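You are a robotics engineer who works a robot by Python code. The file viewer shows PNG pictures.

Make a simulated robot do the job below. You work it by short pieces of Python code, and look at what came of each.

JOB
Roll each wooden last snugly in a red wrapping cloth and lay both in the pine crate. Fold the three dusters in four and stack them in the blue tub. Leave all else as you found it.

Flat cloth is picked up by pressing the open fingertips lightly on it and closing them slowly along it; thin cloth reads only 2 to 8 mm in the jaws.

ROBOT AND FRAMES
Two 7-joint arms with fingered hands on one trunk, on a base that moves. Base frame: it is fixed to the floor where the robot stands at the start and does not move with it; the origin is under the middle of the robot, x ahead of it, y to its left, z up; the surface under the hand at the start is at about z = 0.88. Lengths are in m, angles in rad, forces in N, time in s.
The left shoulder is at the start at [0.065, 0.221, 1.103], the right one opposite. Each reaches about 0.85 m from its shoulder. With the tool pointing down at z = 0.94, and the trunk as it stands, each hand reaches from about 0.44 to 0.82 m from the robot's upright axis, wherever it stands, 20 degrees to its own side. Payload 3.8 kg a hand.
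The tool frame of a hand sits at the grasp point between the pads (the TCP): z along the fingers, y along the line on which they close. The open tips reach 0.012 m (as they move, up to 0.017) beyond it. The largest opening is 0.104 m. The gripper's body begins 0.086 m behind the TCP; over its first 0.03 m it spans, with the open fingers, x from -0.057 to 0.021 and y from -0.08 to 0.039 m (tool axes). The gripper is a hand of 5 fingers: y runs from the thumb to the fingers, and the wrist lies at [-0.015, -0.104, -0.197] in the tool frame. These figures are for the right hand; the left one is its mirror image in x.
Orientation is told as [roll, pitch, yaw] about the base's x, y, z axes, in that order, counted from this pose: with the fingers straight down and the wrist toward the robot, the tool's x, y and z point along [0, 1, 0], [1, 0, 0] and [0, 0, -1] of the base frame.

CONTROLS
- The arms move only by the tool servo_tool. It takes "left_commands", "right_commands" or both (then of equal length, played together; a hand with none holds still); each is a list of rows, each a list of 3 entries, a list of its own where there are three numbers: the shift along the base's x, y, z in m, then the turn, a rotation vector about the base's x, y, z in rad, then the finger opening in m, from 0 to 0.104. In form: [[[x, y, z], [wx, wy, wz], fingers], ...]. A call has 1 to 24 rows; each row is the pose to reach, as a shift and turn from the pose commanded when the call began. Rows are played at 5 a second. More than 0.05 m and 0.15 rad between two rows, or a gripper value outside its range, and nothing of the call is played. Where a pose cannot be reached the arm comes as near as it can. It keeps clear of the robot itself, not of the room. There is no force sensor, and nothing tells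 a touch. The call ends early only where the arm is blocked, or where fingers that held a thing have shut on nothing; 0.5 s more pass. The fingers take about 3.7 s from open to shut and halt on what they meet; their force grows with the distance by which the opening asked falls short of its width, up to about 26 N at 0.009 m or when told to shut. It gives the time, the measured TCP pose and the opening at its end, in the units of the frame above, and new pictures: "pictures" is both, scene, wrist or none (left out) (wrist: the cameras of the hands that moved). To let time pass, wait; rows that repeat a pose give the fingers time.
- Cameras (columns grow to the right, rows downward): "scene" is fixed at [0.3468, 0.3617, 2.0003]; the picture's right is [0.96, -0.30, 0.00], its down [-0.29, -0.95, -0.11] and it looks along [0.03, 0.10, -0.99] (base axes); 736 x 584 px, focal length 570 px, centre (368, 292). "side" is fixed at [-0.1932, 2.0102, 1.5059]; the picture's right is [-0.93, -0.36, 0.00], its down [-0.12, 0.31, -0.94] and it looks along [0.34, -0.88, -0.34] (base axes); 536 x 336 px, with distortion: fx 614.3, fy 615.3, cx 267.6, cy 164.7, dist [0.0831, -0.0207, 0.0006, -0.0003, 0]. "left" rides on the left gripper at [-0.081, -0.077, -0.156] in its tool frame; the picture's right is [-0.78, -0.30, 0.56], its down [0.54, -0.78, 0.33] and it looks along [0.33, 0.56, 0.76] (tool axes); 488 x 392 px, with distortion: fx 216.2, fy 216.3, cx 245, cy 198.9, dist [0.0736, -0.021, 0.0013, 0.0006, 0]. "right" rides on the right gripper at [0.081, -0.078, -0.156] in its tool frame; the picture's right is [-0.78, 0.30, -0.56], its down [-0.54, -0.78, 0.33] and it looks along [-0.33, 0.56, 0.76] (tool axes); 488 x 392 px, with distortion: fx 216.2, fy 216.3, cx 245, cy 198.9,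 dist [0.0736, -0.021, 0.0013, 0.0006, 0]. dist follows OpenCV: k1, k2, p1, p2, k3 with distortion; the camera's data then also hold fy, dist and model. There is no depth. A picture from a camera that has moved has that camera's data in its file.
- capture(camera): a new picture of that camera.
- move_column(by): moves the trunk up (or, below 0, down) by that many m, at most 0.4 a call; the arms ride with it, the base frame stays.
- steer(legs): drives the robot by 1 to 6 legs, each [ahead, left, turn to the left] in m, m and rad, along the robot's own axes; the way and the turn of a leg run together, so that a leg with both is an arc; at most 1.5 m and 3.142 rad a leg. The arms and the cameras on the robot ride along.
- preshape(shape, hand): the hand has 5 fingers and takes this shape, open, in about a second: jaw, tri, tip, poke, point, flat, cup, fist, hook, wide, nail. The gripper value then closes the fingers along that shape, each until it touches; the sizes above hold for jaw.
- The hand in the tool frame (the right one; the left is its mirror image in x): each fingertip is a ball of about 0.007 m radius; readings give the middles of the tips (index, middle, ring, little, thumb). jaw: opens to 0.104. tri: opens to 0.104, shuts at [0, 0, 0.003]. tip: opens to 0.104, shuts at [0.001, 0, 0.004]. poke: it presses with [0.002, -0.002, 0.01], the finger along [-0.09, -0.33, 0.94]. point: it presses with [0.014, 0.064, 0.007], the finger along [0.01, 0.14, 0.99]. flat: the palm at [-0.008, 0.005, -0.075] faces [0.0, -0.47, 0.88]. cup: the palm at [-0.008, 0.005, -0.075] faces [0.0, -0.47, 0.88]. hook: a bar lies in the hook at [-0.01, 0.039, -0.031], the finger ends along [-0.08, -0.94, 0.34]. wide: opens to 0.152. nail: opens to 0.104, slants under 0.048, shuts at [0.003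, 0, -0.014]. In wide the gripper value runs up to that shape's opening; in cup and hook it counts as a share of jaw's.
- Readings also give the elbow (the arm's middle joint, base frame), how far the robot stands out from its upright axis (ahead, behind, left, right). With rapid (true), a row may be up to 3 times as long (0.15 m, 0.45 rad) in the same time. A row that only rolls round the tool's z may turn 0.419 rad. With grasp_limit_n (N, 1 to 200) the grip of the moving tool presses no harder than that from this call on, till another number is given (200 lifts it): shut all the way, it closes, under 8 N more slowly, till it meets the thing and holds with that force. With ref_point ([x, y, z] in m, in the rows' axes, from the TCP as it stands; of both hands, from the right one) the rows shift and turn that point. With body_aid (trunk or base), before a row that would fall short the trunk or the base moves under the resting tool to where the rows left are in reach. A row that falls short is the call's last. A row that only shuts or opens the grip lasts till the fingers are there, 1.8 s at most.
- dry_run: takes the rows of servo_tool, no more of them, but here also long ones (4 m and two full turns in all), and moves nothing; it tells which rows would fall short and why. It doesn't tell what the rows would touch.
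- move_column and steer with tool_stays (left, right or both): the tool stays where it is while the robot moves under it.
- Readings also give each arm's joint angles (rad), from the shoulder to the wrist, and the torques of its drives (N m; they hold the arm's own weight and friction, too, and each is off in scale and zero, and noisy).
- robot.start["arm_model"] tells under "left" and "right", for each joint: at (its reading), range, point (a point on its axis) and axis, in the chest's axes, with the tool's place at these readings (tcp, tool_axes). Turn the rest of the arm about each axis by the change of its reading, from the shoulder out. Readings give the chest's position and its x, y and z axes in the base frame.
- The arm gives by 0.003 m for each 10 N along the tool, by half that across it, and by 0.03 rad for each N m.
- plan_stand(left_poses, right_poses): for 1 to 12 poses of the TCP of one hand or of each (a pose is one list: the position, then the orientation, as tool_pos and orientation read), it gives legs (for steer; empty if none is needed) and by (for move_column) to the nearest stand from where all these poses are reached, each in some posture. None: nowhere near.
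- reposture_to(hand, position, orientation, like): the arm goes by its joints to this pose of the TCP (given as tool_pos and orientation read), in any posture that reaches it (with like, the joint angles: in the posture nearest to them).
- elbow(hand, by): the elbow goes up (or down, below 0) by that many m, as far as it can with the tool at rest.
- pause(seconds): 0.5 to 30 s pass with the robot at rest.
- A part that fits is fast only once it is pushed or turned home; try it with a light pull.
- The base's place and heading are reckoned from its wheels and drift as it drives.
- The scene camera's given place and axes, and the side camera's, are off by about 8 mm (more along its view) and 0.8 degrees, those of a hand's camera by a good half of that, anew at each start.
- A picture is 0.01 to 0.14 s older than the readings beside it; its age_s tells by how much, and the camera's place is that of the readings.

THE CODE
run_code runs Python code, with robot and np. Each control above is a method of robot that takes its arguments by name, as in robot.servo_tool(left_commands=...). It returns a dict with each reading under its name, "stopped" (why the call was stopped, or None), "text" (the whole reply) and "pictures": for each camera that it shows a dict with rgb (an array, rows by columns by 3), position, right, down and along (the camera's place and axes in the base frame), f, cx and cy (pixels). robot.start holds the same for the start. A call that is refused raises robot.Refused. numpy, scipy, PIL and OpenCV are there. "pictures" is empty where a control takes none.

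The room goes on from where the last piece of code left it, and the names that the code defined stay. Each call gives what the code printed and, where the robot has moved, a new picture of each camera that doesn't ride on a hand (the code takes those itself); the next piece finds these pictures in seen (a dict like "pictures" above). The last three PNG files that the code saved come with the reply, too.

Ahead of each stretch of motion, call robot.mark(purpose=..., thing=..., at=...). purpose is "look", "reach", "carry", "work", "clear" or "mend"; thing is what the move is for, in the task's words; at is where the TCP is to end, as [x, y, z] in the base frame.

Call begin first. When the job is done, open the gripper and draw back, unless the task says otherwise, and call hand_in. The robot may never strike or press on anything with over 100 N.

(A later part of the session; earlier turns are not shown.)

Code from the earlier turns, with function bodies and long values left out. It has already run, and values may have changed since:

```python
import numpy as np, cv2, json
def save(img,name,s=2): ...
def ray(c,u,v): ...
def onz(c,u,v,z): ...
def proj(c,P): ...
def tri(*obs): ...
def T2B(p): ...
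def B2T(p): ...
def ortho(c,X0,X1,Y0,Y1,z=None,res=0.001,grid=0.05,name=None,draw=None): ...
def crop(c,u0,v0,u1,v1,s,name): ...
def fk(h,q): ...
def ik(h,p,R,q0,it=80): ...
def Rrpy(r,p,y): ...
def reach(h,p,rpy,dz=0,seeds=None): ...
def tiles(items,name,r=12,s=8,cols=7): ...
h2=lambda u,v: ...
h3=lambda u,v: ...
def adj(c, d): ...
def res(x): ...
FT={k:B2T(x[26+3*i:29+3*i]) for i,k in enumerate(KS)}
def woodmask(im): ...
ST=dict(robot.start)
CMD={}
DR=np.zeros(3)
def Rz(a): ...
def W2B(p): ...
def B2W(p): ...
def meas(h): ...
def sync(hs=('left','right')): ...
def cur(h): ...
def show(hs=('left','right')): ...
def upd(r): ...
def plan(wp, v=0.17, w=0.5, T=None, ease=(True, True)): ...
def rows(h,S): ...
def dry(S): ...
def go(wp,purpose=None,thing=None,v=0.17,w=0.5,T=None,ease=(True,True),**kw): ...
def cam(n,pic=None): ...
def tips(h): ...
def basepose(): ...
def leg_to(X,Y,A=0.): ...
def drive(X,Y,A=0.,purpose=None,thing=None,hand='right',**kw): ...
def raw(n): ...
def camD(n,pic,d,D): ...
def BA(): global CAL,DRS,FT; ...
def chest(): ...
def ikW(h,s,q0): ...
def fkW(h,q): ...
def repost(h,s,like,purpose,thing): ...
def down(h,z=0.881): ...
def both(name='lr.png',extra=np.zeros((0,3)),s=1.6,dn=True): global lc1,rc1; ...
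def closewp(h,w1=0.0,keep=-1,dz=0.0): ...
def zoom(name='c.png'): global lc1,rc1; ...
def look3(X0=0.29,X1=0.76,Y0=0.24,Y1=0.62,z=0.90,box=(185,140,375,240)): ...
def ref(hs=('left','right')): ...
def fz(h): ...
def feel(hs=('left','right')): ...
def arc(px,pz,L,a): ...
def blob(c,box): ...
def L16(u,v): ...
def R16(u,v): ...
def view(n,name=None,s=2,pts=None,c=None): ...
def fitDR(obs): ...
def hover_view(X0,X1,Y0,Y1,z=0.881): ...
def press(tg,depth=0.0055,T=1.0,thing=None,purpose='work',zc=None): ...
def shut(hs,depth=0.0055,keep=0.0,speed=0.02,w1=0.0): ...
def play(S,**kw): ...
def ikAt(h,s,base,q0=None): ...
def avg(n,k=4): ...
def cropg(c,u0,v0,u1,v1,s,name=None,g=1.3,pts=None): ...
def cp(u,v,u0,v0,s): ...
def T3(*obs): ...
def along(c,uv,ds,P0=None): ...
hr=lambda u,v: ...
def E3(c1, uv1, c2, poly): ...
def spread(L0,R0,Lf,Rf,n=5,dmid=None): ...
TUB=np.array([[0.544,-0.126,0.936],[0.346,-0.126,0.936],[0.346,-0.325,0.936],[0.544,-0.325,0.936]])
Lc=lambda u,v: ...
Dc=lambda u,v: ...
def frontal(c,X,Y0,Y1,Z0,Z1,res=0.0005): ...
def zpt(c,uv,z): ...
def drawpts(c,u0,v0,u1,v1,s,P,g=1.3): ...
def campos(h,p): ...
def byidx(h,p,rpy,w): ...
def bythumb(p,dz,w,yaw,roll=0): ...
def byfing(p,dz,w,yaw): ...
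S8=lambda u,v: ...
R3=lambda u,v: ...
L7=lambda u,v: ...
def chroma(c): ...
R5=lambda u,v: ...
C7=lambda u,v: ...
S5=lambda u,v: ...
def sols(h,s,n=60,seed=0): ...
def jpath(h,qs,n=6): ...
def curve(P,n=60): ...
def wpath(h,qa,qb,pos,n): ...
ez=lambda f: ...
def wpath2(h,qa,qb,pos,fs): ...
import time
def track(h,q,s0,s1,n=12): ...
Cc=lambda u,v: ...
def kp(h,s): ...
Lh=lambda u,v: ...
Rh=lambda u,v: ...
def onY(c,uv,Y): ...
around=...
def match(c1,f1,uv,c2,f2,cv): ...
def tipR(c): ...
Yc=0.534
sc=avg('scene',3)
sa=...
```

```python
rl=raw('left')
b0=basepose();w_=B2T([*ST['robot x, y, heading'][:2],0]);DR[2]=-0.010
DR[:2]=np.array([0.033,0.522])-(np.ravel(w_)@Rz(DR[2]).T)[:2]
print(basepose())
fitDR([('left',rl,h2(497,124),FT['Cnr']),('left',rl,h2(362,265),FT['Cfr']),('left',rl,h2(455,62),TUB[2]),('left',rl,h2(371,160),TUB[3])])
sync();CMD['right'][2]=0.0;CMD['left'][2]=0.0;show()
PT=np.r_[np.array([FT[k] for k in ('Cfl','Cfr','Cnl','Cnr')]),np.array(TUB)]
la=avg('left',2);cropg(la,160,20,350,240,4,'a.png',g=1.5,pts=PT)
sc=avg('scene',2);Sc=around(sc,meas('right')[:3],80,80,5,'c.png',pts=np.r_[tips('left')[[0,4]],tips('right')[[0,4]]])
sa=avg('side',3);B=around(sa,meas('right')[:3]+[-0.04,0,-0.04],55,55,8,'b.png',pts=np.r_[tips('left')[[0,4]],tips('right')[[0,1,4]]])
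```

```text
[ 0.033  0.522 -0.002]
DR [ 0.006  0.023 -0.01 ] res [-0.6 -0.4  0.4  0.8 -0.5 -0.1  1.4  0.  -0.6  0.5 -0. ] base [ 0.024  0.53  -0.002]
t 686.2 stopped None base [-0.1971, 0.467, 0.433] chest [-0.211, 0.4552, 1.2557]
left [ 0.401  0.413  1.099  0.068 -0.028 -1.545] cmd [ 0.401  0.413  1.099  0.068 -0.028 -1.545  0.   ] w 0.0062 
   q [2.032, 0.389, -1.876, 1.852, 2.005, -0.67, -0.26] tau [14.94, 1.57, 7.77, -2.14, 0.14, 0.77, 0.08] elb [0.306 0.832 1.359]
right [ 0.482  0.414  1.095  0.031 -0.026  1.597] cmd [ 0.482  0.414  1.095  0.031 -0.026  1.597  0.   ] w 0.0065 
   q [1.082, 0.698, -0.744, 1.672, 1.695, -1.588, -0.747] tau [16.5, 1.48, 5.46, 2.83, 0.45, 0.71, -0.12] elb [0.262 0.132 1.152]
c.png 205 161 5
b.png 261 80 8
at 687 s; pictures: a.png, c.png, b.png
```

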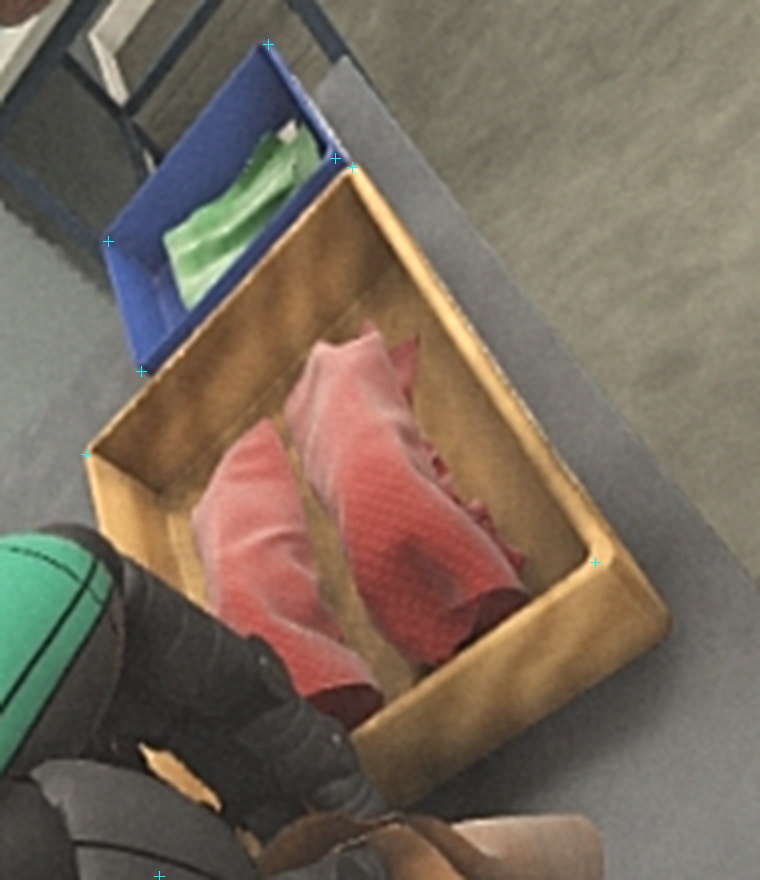

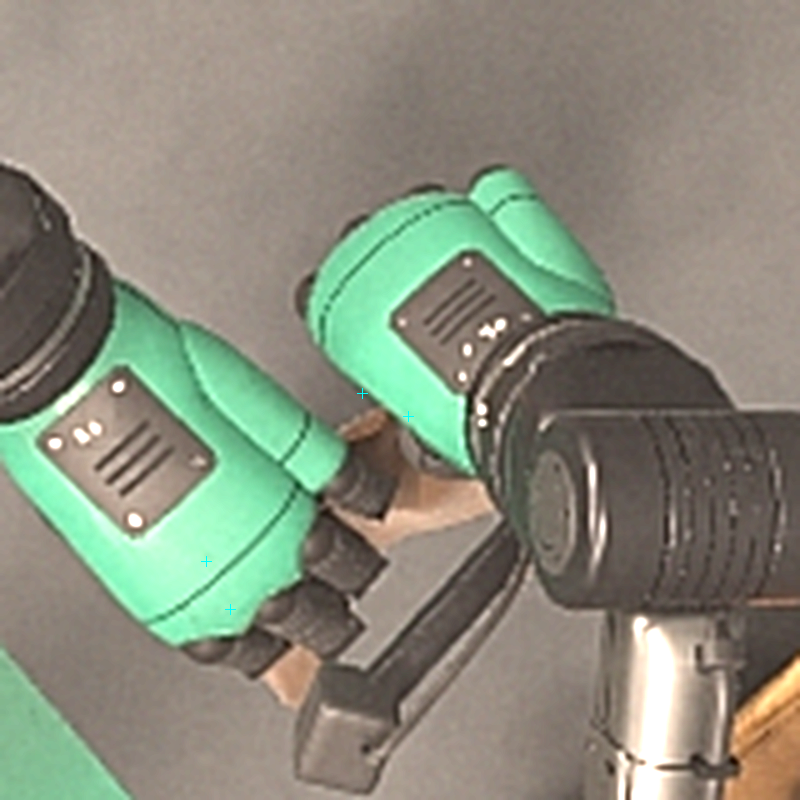

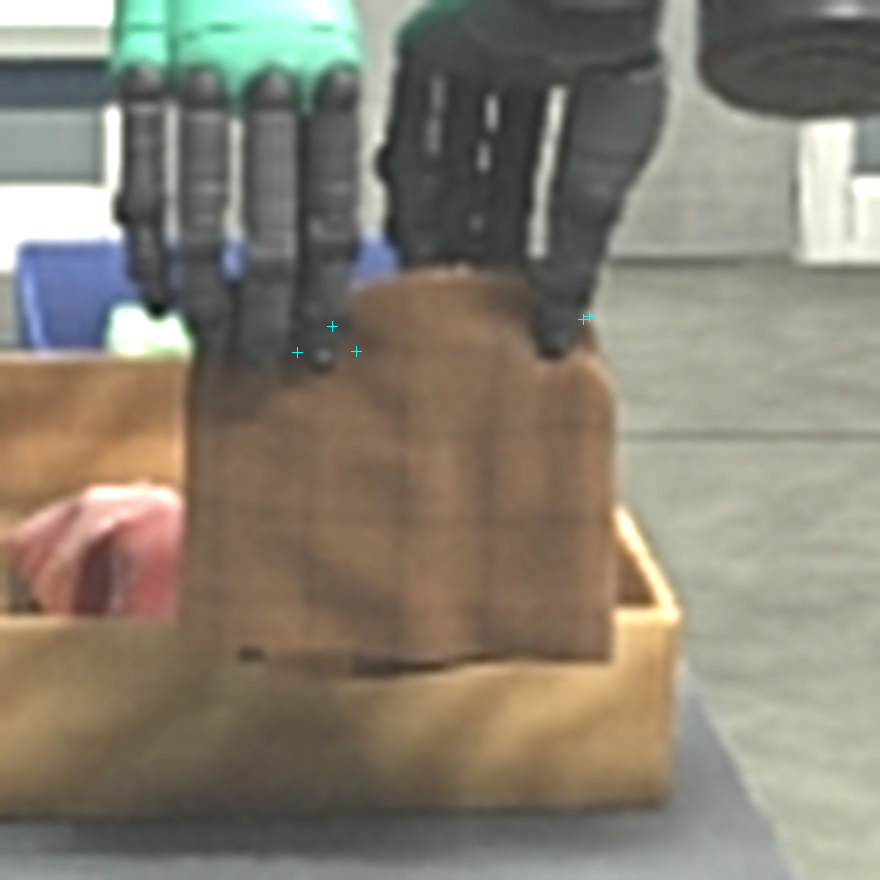

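```python
DR[0]+=0.008;sync();CMD['right'][2]=0.0;CMD['left'][2]=0.0
drive(0.048,-0.005,0.012,'carry','brown duster')
CMD['right'][2]=0.0;CMD['left'][2]=0.0
show()
PT=np.r_[np.array([FT[k] for k in ('Cfl','Cfr','Cnl','Cnr')]),np.array(TUB)]
both('lr.png',extra=PT,s=2,dn=False)
sa=avg('side',5);B=around(sa,meas('right')[:3]+[-0.04,0,-0.08],55,55,8,'b.png',pts=np.r_[tips('left')[[0,4]],tips('right')[[0,1,4]]])
```

```text
leg [0.013292086446386877, -0.5348687983257218, 0.014138580212487978] None [0.048 0.004 0.015]
t 691.0 stopped None base [0.039, -0.0031, 0.45] chest [0.0249, -0.0105, 1.2557]
left [ 0.429 -0.102  1.099  0.068 -0.028 -1.53 ] cmd [ 0.429 -0.102  1.099  0.068 -0.028 -1.53   0.   ] w 0.0062 
   q [2.032, 0.391, -1.876, 1.852, 2.005, -0.668, -0.26] tau [14.56, 1.43, 7.79, -2.39, 0.14, 0.66, 0.05] elb [0.326 0.316 1.359]
right [ 0.509 -0.099  1.095  0.033 -0.026  1.614] cmd [ 0.509 -0.099  1.095  0.033 -0.026  1.614  0.   ] w 0.0065 
   q [1.084, 0.696, -0.745, 1.669, 1.693, -1.588, -0.747] tau [16.4, 1.53, 6.22, 3.29, 0.46, 0.75, -0.12] elb [ 0.294 -0.385  1.153]
b.png 233 47 8
at 691 s; pictures: scene, side, lr.png, b.png
```

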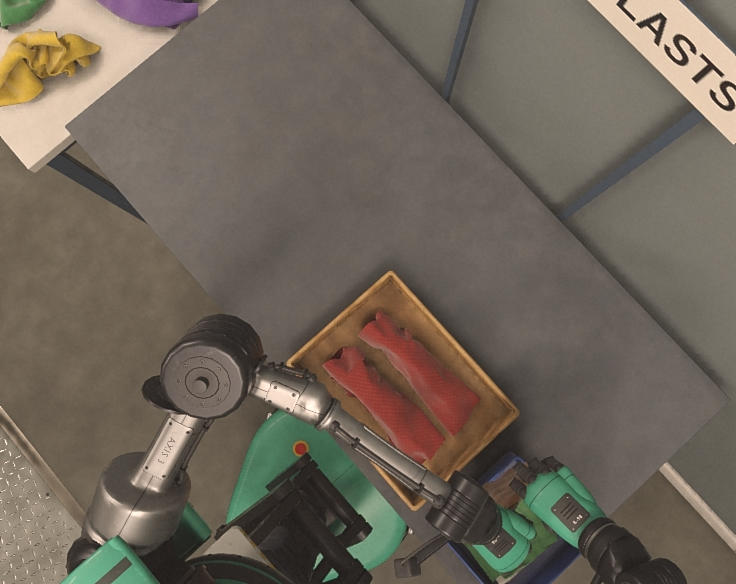

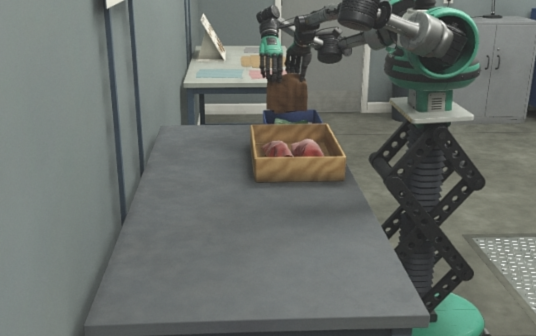

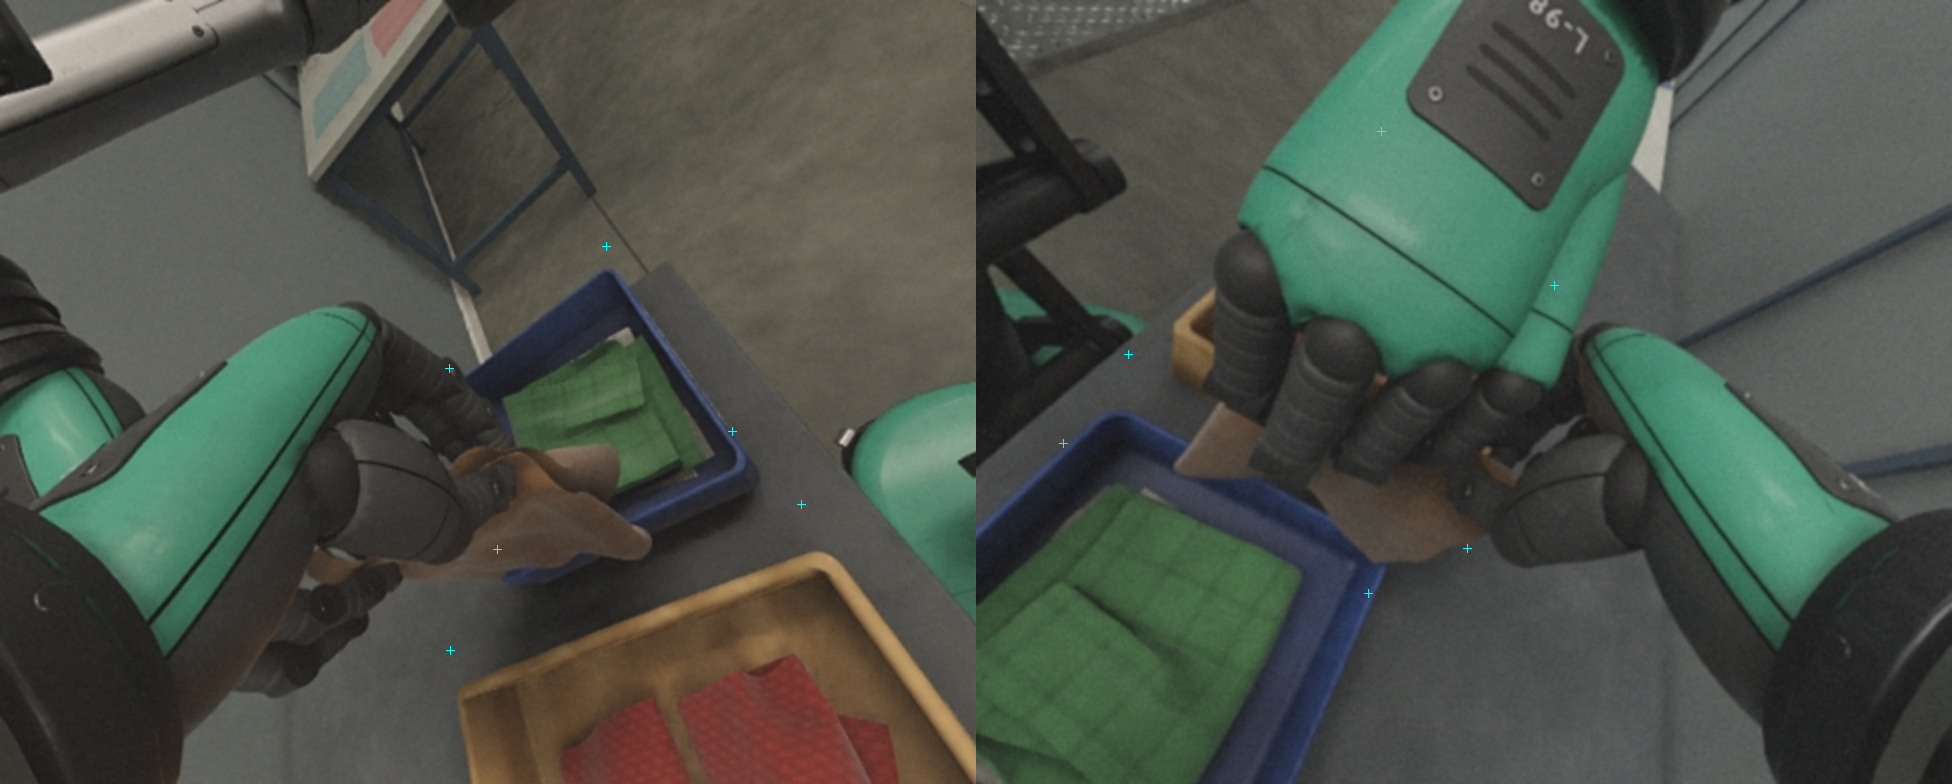

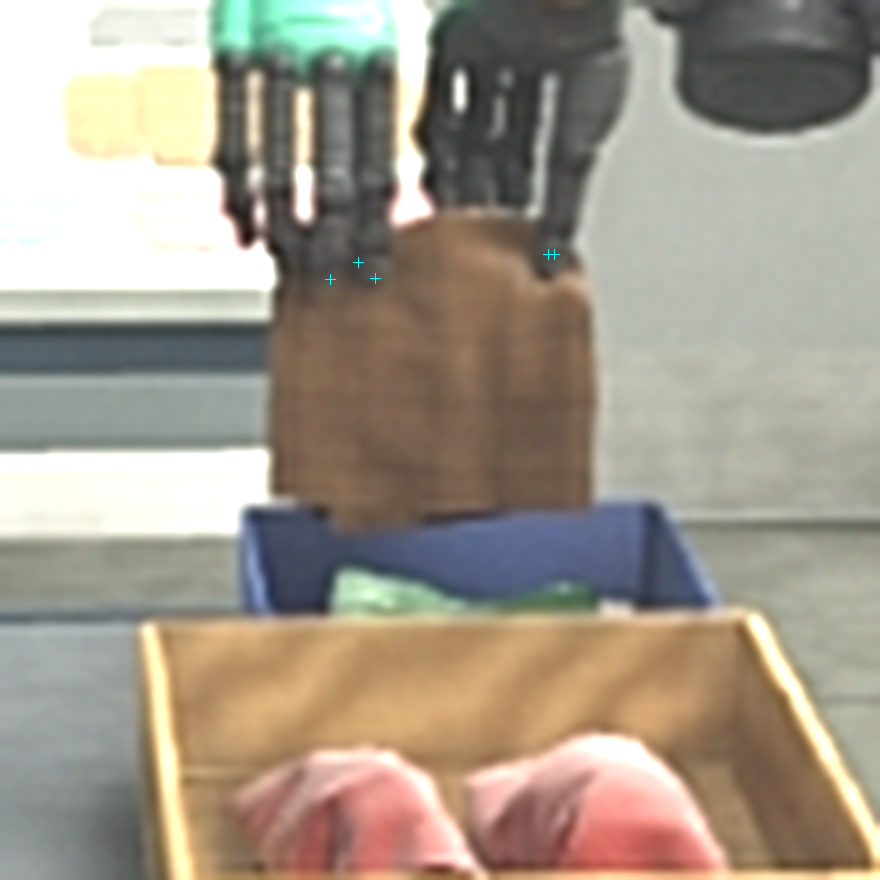

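```python
rl=raw('left');rr=raw('right')
DR[2]-=0.02
for it in range(2):
    fitDR([('left',rl,h2(611,268),TUB[2]),('left',rl,h2(746,463),TUB[1]),('left',rl,h2(823,550),FT['Cnr']),('left',rl,h2(457,689),FT['Cfr']),('right',rr,hr(1115,410),TUB[1]),('right',rr,hr(1172,320),FT['Cnr'])])
sync();CMD['right'][2]=0.0;CMD['left'][2]=0.0;show()
la=avg('left',3);ra=avg('right',3)
print('green nl',T3((la,h2(707,458)),(ra,hr(1113,487))),'top nl',T3((la,h2(680,460)),(ra,hr(1143,497))),'pleat',T3((la,h2(645,404)),(ra,hr(1063,583))))
print('fr',zpt(la,h2(503,400),0.915),'nr',zpt(la,h2(640,335),0.90),'fl',zpt(ra,hr(1300,573),0.915))
both('lr.png',extra=PT,s=2,dn=False)
```

```text
DR [ 0.01   0.    -0.016] res [ 0.  -0.3  0.9  3.2  1.4  2.5 -2.1  2.  -2.7  1.7 -2.8  6.  -0.3 -1.5  1.8] base [ 0.044 -0.019  0.009]
DR [ 0.01  -0.001 -0.013] res [ 0.4 -0.5  1.   3.3  1.3  2.7 -2.2  1.4 -2.6  1.6 -2.6  5.9 -0.  -0.1  0.4] base [ 0.044 -0.02   0.012]
t 691.0 stopped None base [0.039, -0.0031, 0.45] chest [0.0249, -0.0105, 1.2557]
left [ 0.424 -0.127  1.099  0.068 -0.028 -1.533] cmd [ 0.424 -0.127  1.099  0.068 -0.028 -1.533  0.   ] w 0.0062 
   q [2.032, 0.391, -1.876, 1.852, 2.005, -0.668, -0.26] tau [14.56, 1.43, 7.79, -2.39, 0.14, 0.66, 0.05] elb [0.323 0.291 1.359]
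right [ 0.505 -0.124  1.095  0.033 -0.026  1.611] cmd [ 0.505 -0.124  1.095  0.033 -0.026  1.611  0.   ] w 0.0065 
   q [1.084, 0.696, -0.745, 1.669, 1.693, -1.588, -0.747] tau [16.4, 1.53, 6.22, 3.29, 0.46, 0.75, -0.12] elb [ 0.289 -0.409  1.153]
green nl (array([ 0.367, -0.154,  0.896]), array([0.001, 0.001])) top nl (array([ 0.384, -0.156,  0.91 ]), array([0.003, 0.003])) pleat (array([ 0.384, -0.208,  0.91 ]), array([0.002, 0.002]))
fr [ 0.5   -0.289  0.915] nr [ 0.359 -0.274  0.9  ] fl [ 0.495 -0.155  0.915]
at 691 s; pictures: lr.png
```

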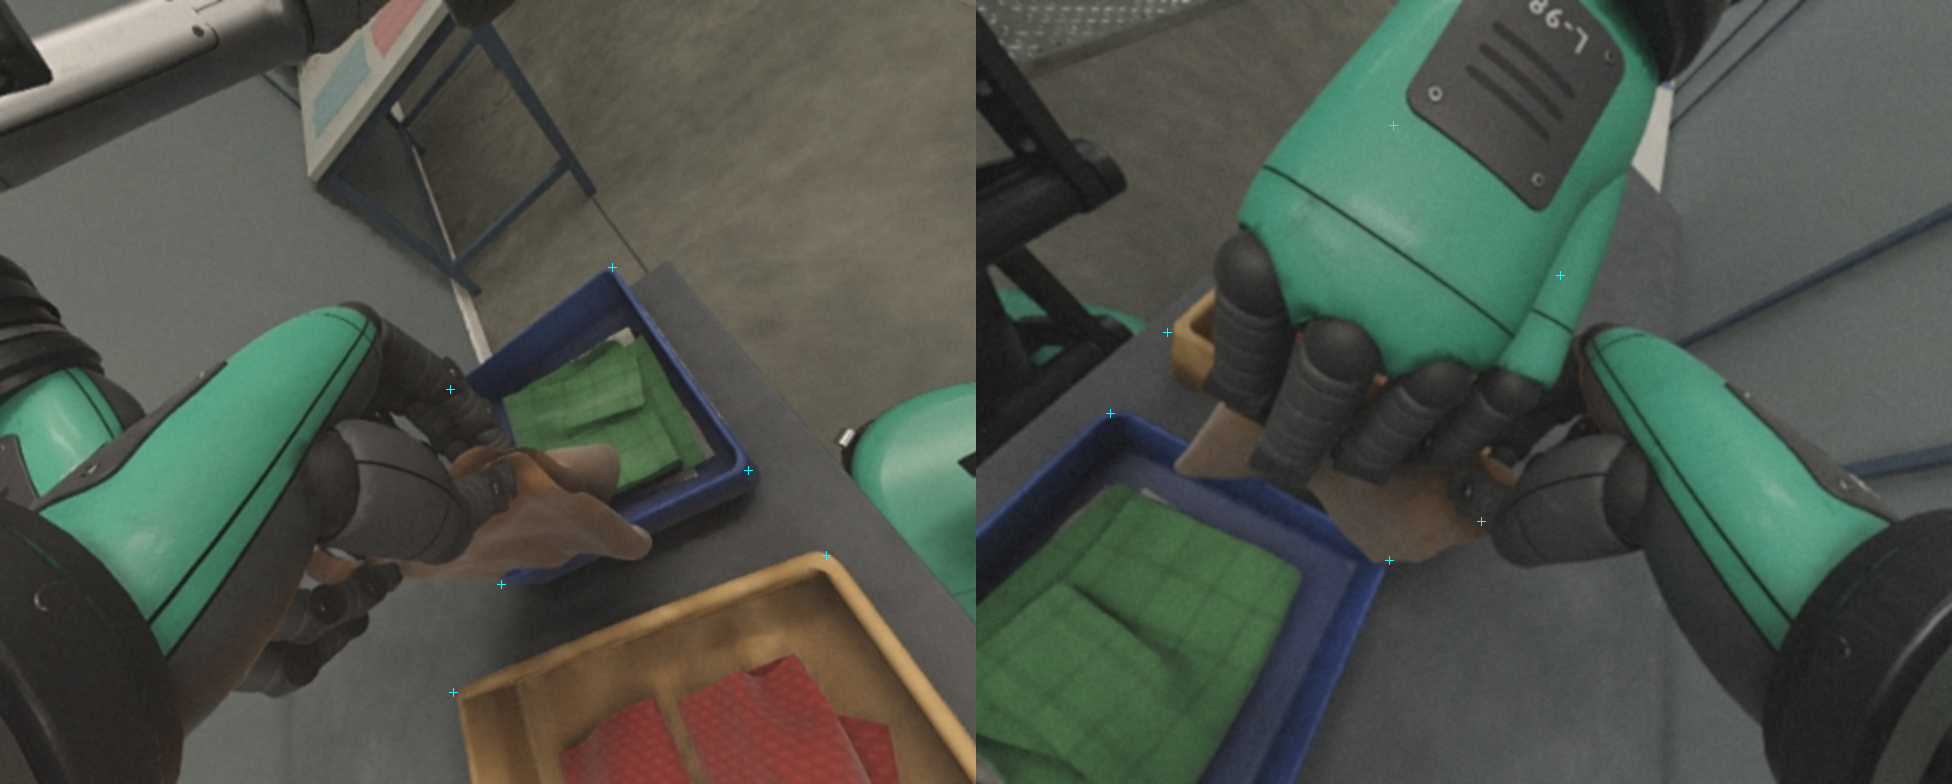

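```python
def pair(Y,z,t,w=None,X=0.385):
    return [X,Y,z+0.004,0.068,-0.026-t,-1.57,w],[X+0.081,Y,z,0.033,-0.026+t,1.57,w]
P=[(-0.25,1.085,0.08),(-0.345,1.058,0.22),(-0.36,1.008,0.38),(-0.32,0.978,0.48),(-0.265,0.963,0.48),(-0.222,0.953,0.42),(-0.190,0.943,0.35)]
wp={'left':[pair(*p)[0] for p in P],'right':[pair(*p)[1] for p in P]}
wp['left'][0][0]+=0.012;wp['right'][0][0]+=0.012
S=plan(wp,v=[0.13,0.11,0.08,0.08,0.08,0.07,0.06]);print(len(S['left']));r=dry(S)
if 'every row' in r['text']:
    robot.mark(purpose='carry',thing='brown duster',at=W2B(S['right'][-1,:3]).tolist());print(play(S))
    show();both('lr.png',s=2,dn=False)
    sa=avg('side',6);sc=avg('scene',3)
    cropg(sa,250,70,350,145,8,'b.png',g=1.6)
    ortho(sc,0.28,0.60,-0.40,-0.06,z=0.925,res=0.0005,name='o.png')
```

```text
26
DRY 26 every row is in reach
left fingertips at the last pose, as now bent (base frame): [[0.421, -0.025, 0.947], [0.434, -0.016, 0.949], [0.447, -0.006, 0.95], [0.459, 0.004, 0.964], [0.418, -0.009, 0.945]]
right fingertips at the last pose, as now bent (base frame): [[0.482, 0.03, 0.935], [0.498, 0.038, 0.936], [0.516, 0.041, 0.94], [0.528, 0.052, 0.95], [0.492, 0.021, 0.944]]
True
t 697.9 stopped None base [0.039, -0.0031, 0.45] chest [0.0241, -0.0098, 1.2561]
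left [ 0.385 -0.189  0.947  0.064 -0.375 -1.565] cmd [ 0.385 -0.19   0.947  0.068 -0.376 -1.57   0.   ] w 0.0054 
   q [1.269, 0.419, -1.695, 1.843, 1.292, -0.389, -0.188] tau [14.16, -1.58, 7.59, 2.64, 0.26, 0.9, 0.04] elb [0.322 0.298 1.156]
right [ 0.466 -0.189  0.943  0.028  0.328  1.569] cmd [ 0.466 -0.19   0.943  0.033  0.324  1.57   0.   ] w 0.0065 
   q [0.812, 0.813, -0.841, 1.827, 1.321, -1.557, -0.752] tau [13.94, 3.12, 6.47, 4.16, 0.26, 0.56, -0.12] elb [ 0.238 -0.434  1.112]
at 698 s; pictures: scene, side, lr.png, b.png, o.png
```

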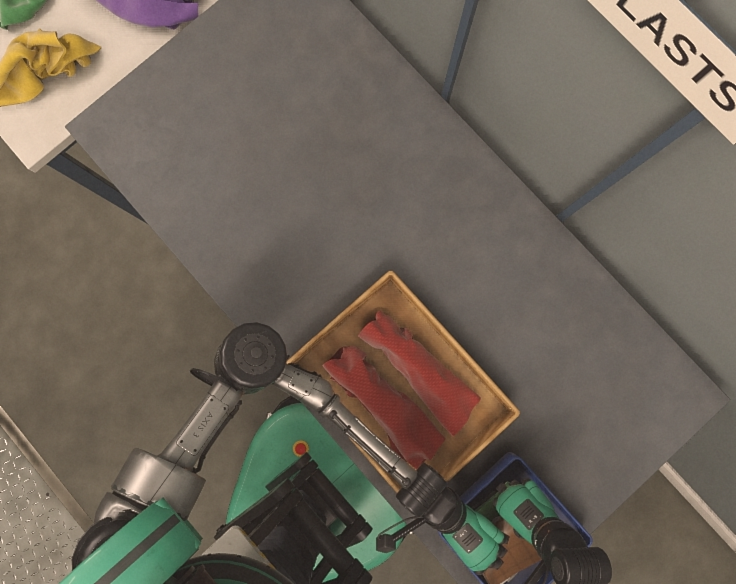

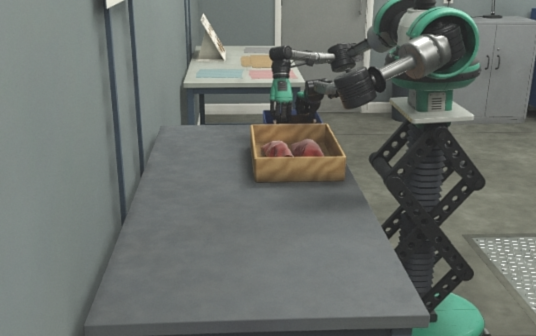

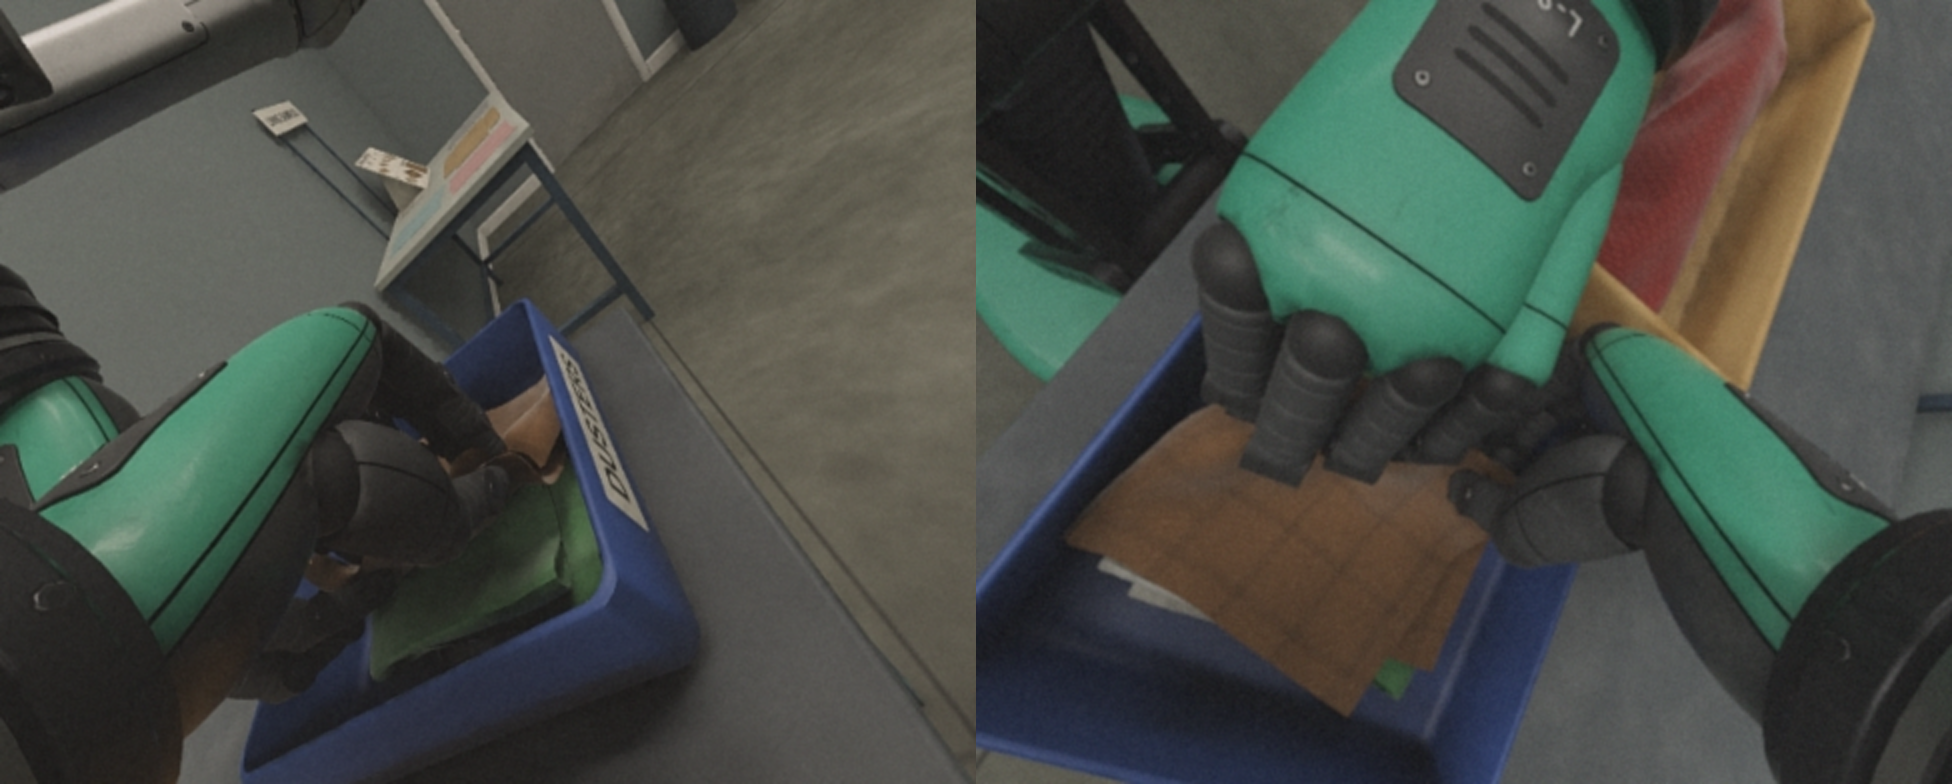

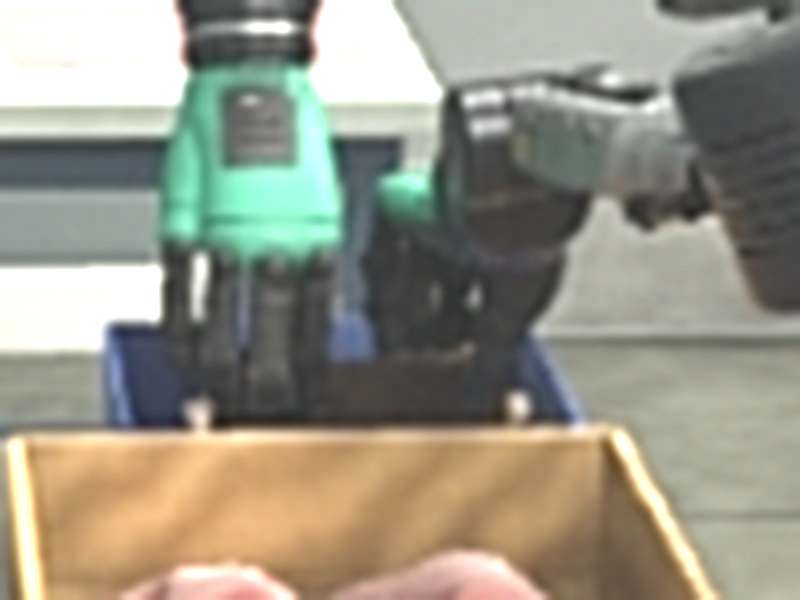

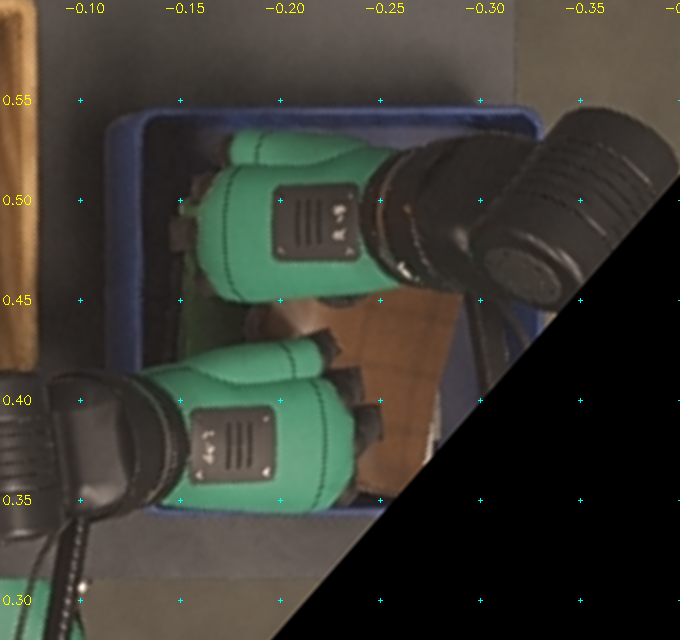

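```python
P=[(-0.187,0.933,0.33,0.0,0.392),(-0.184,0.933,0.27,0.014,0.392),(-0.175,0.936,0.10,0.034,0.392),(-0.172,0.968,0.06,0.036,0.392),(-0.172,1.02,0.03,0.038,0.392)]
wp={'left':[pair(*p)[0] for p in P],'right':[pair(*p)[1] for p in P]}
S=plan({h:v[:1] for h,v in wp.items()},T=[0.6])
robot.mark(purpose='carry',thing='brown duster',at=W2B(S['right'][-1,:3]).tolist());print(play(S))
wp={h:v[1:] for h,v in wp.items()}
wp['left'].append([0.39,-0.07,1.09,0.0,-0.05,-1.45,0.04]);wp['right'].append([0.475,-0.26,1.10,0.05,0.0,1.45,0.04])
S=plan(wp,T=[0.6,0.9,0.5,0.6,1.0]);r=dry(S)
if 'every row' in r['text']:
    robot.mark(purpose='clear',thing='brown duster',at=W2B(S['right'][-1,:3]).tolist());print(play(S))
    show();both('lr.png',s=2,dn=False)
    sa=avg('side',6);sc=avg('scene',3)
    cropg(sa,250,70,350,145,8,'b.png',g=1.6)
    ortho(sc,0.28,0.60,-0.40,-0.06,z=0.925,res=0.0005,name='o.png')
```

```text
True
DRY 18 every row is in reach
left fingertips at the last pose, as now bent (base frame): [[0.379, 0.088, 1.087], [0.389, 0.097, 1.088], [0.4, 0.108, 1.09], [0.414, 0.116, 1.102], [0.373, 0.103, 1.089]]
right fingertips at the last pose, as now bent (base frame): [[0.522, -0.026, 1.096], [0.538, -0.022, 1.096], [0.555, -0.021, 1.098], [0.57, -0.014, 1.11], [0.53, -0.04, 1.099]]
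True
t 703.0 stopped None base [0.039, -0.0031, 0.45] chest [0.0242, -0.0096, 1.2558]
left [ 0.389 -0.069  1.09   0.002 -0.053 -1.45 ] cmd [ 0.39 -0.07  1.09  0.   -0.05 -1.45  0.04] w 0.0378 
   q [1.623, 0.672, -1.492, 2.094, 1.648, -0.942, -0.051] tau [14.25, -0.14, 7.58, -0.33, 0.12, 0.65, 0.07] elb [0.308 0.364 1.258]
right [ 0.475 -0.259  1.1    0.051  0.     1.451] cmd [ 0.475 -0.26   1.1    0.05   0.     1.45   0.04 ] w 0.0397 
   q [0.862, 1.033, -0.489, 1.778, 1.815, -1.635, -0.799] tau [13.58, 5.34, 6.02, 2.41, 0.45, 0.54, -0.05] elb [ 0.21  -0.482  1.163]
at 703 s; pictures: scene, side, lr.png, b.png, o.png
```

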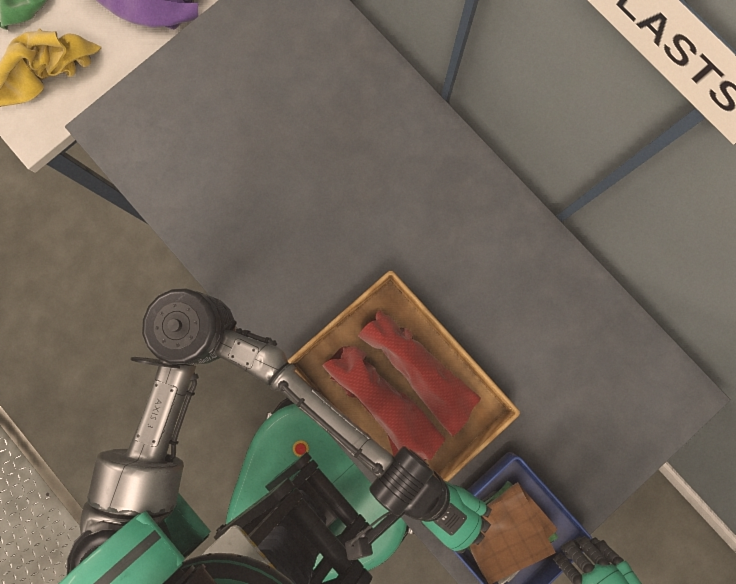

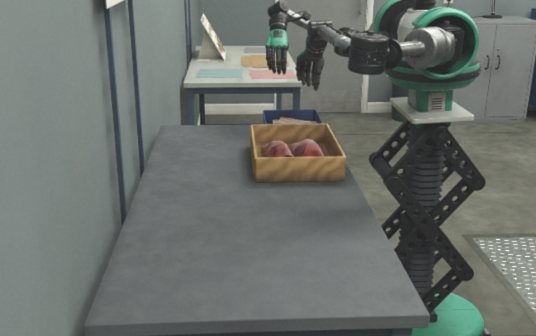

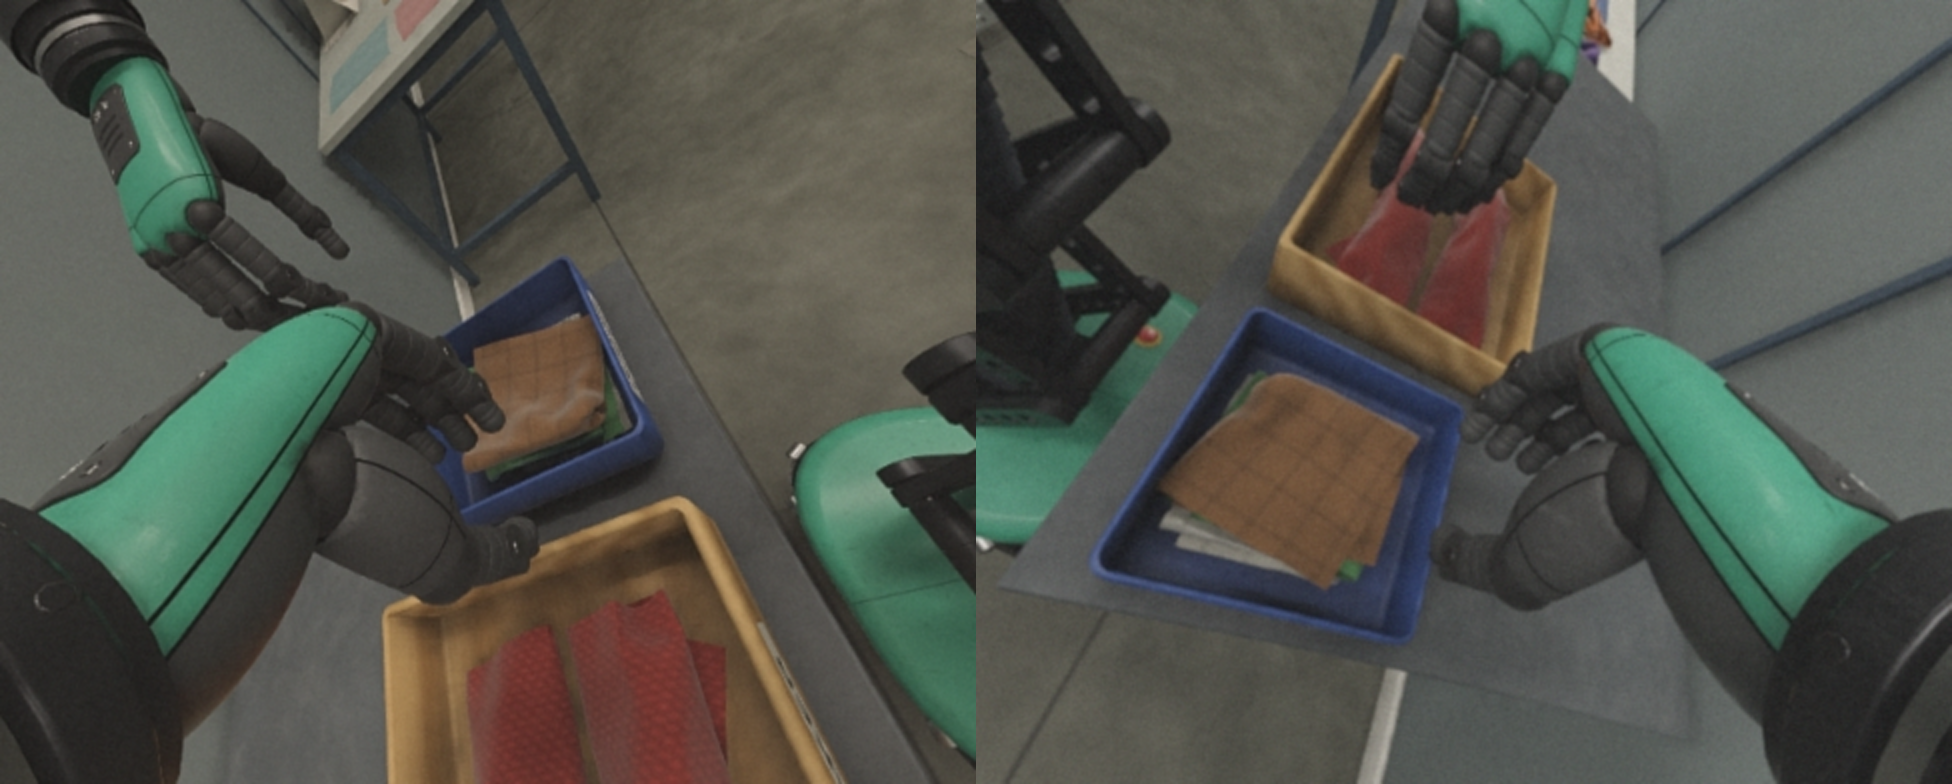

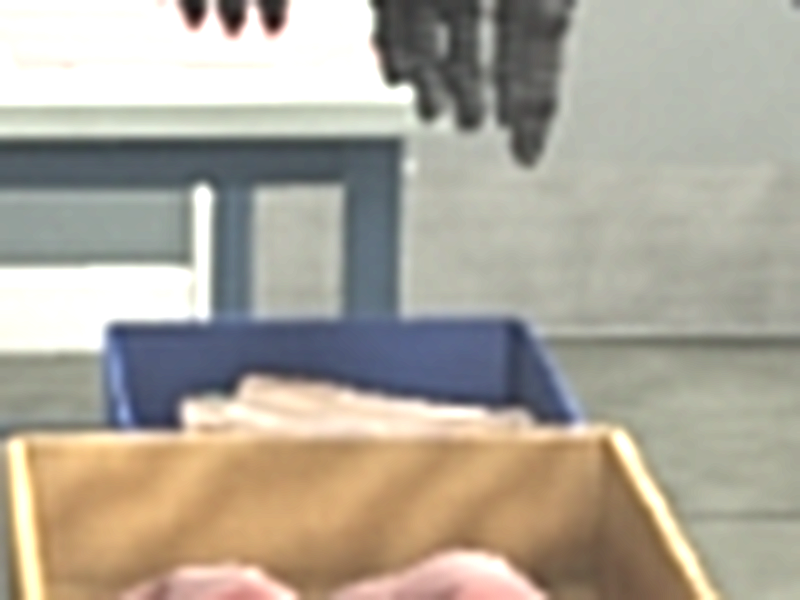

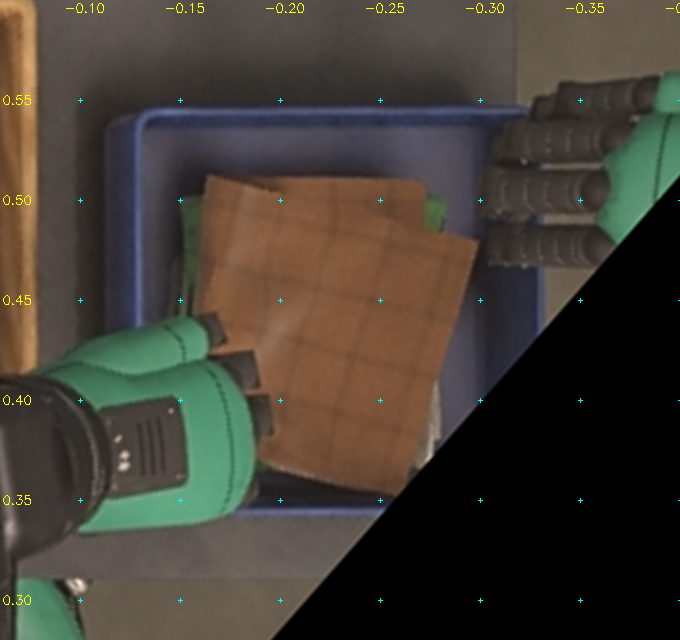

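```python
wp={'left':[[0.40,0.08,1.14,-0.1,-0.1,-0.8,0.06],[0.41,0.26,1.18,-0.2,-0.2,-0.2,0.08]],'right':[[0.44,-0.30,1.15,0.1,-0.08,0.8,0.06],[0.41,-0.33,1.18,0.2,-0.15,0.25,0.08]]}
S=plan(wp,v=0.17,w=0.6);r=dry(S)
if 'every row' in r['text']:
    robot.mark(purpose='clear',thing='dusters',at=W2B(S['right'][-1,:3]).tolist());print(play(S))
show();both('lr.png',s=2,dn=False)
sc=avg('scene',5);ortho(sc,0.28,0.66,-0.38,0.32,z=0.92,res=0.0005,name='o.png')
```

```text
DRY 11 every row is in reach
left fingertips at the last pose, as now bent (base frame): [[0.28, 0.406, 1.183], [0.275, 0.422, 1.179], [0.272, 0.44, 1.18], [0.268, 0.456, 1.189], [0.226, 0.4, 1.172]]
right fingertips at the last pose, as now bent (base frame): [[0.518, -0.106, 1.181], [0.53, -0.117, 1.178], [0.541, -0.131, 1.178], [0.551, -0.143, 1.188], [0.482, -0.144, 1.173]]
True
t 705.7 stopped None base [0.039, -0.0031, 0.45] chest [0.0246, -0.0096, 1.2547]
left [ 0.41   0.261  1.18  -0.202 -0.204 -0.199] cmd [ 0.41  0.26  1.18 -0.2  -0.2  -0.2   0.08] w 0.0821 
   q [1.782, 1.861, -1.363, 2.424, 1.667, -0.986, 0.454] tau [3.91, -1.91, 6.47, -1.44, -0.2, 0.75, 0.04] elb [0.003 0.489 1.25 ]
right [ 0.41  -0.329  1.18   0.197 -0.148  0.25 ] cmd [ 0.41 -0.33  1.18  0.2  -0.15  0.25  0.08] w 0.0783 
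   q [0.791, 2.26, -0.637, 2.332, 2.32, -0.604, -0.056] tau [4.94, 6.32, 4.92, -2.98, 0.19, 0.94, -0.14] elb [-0.024 -0.479  1.396]
at 706 s; pictures: scene, side, lr.png, o.png
```

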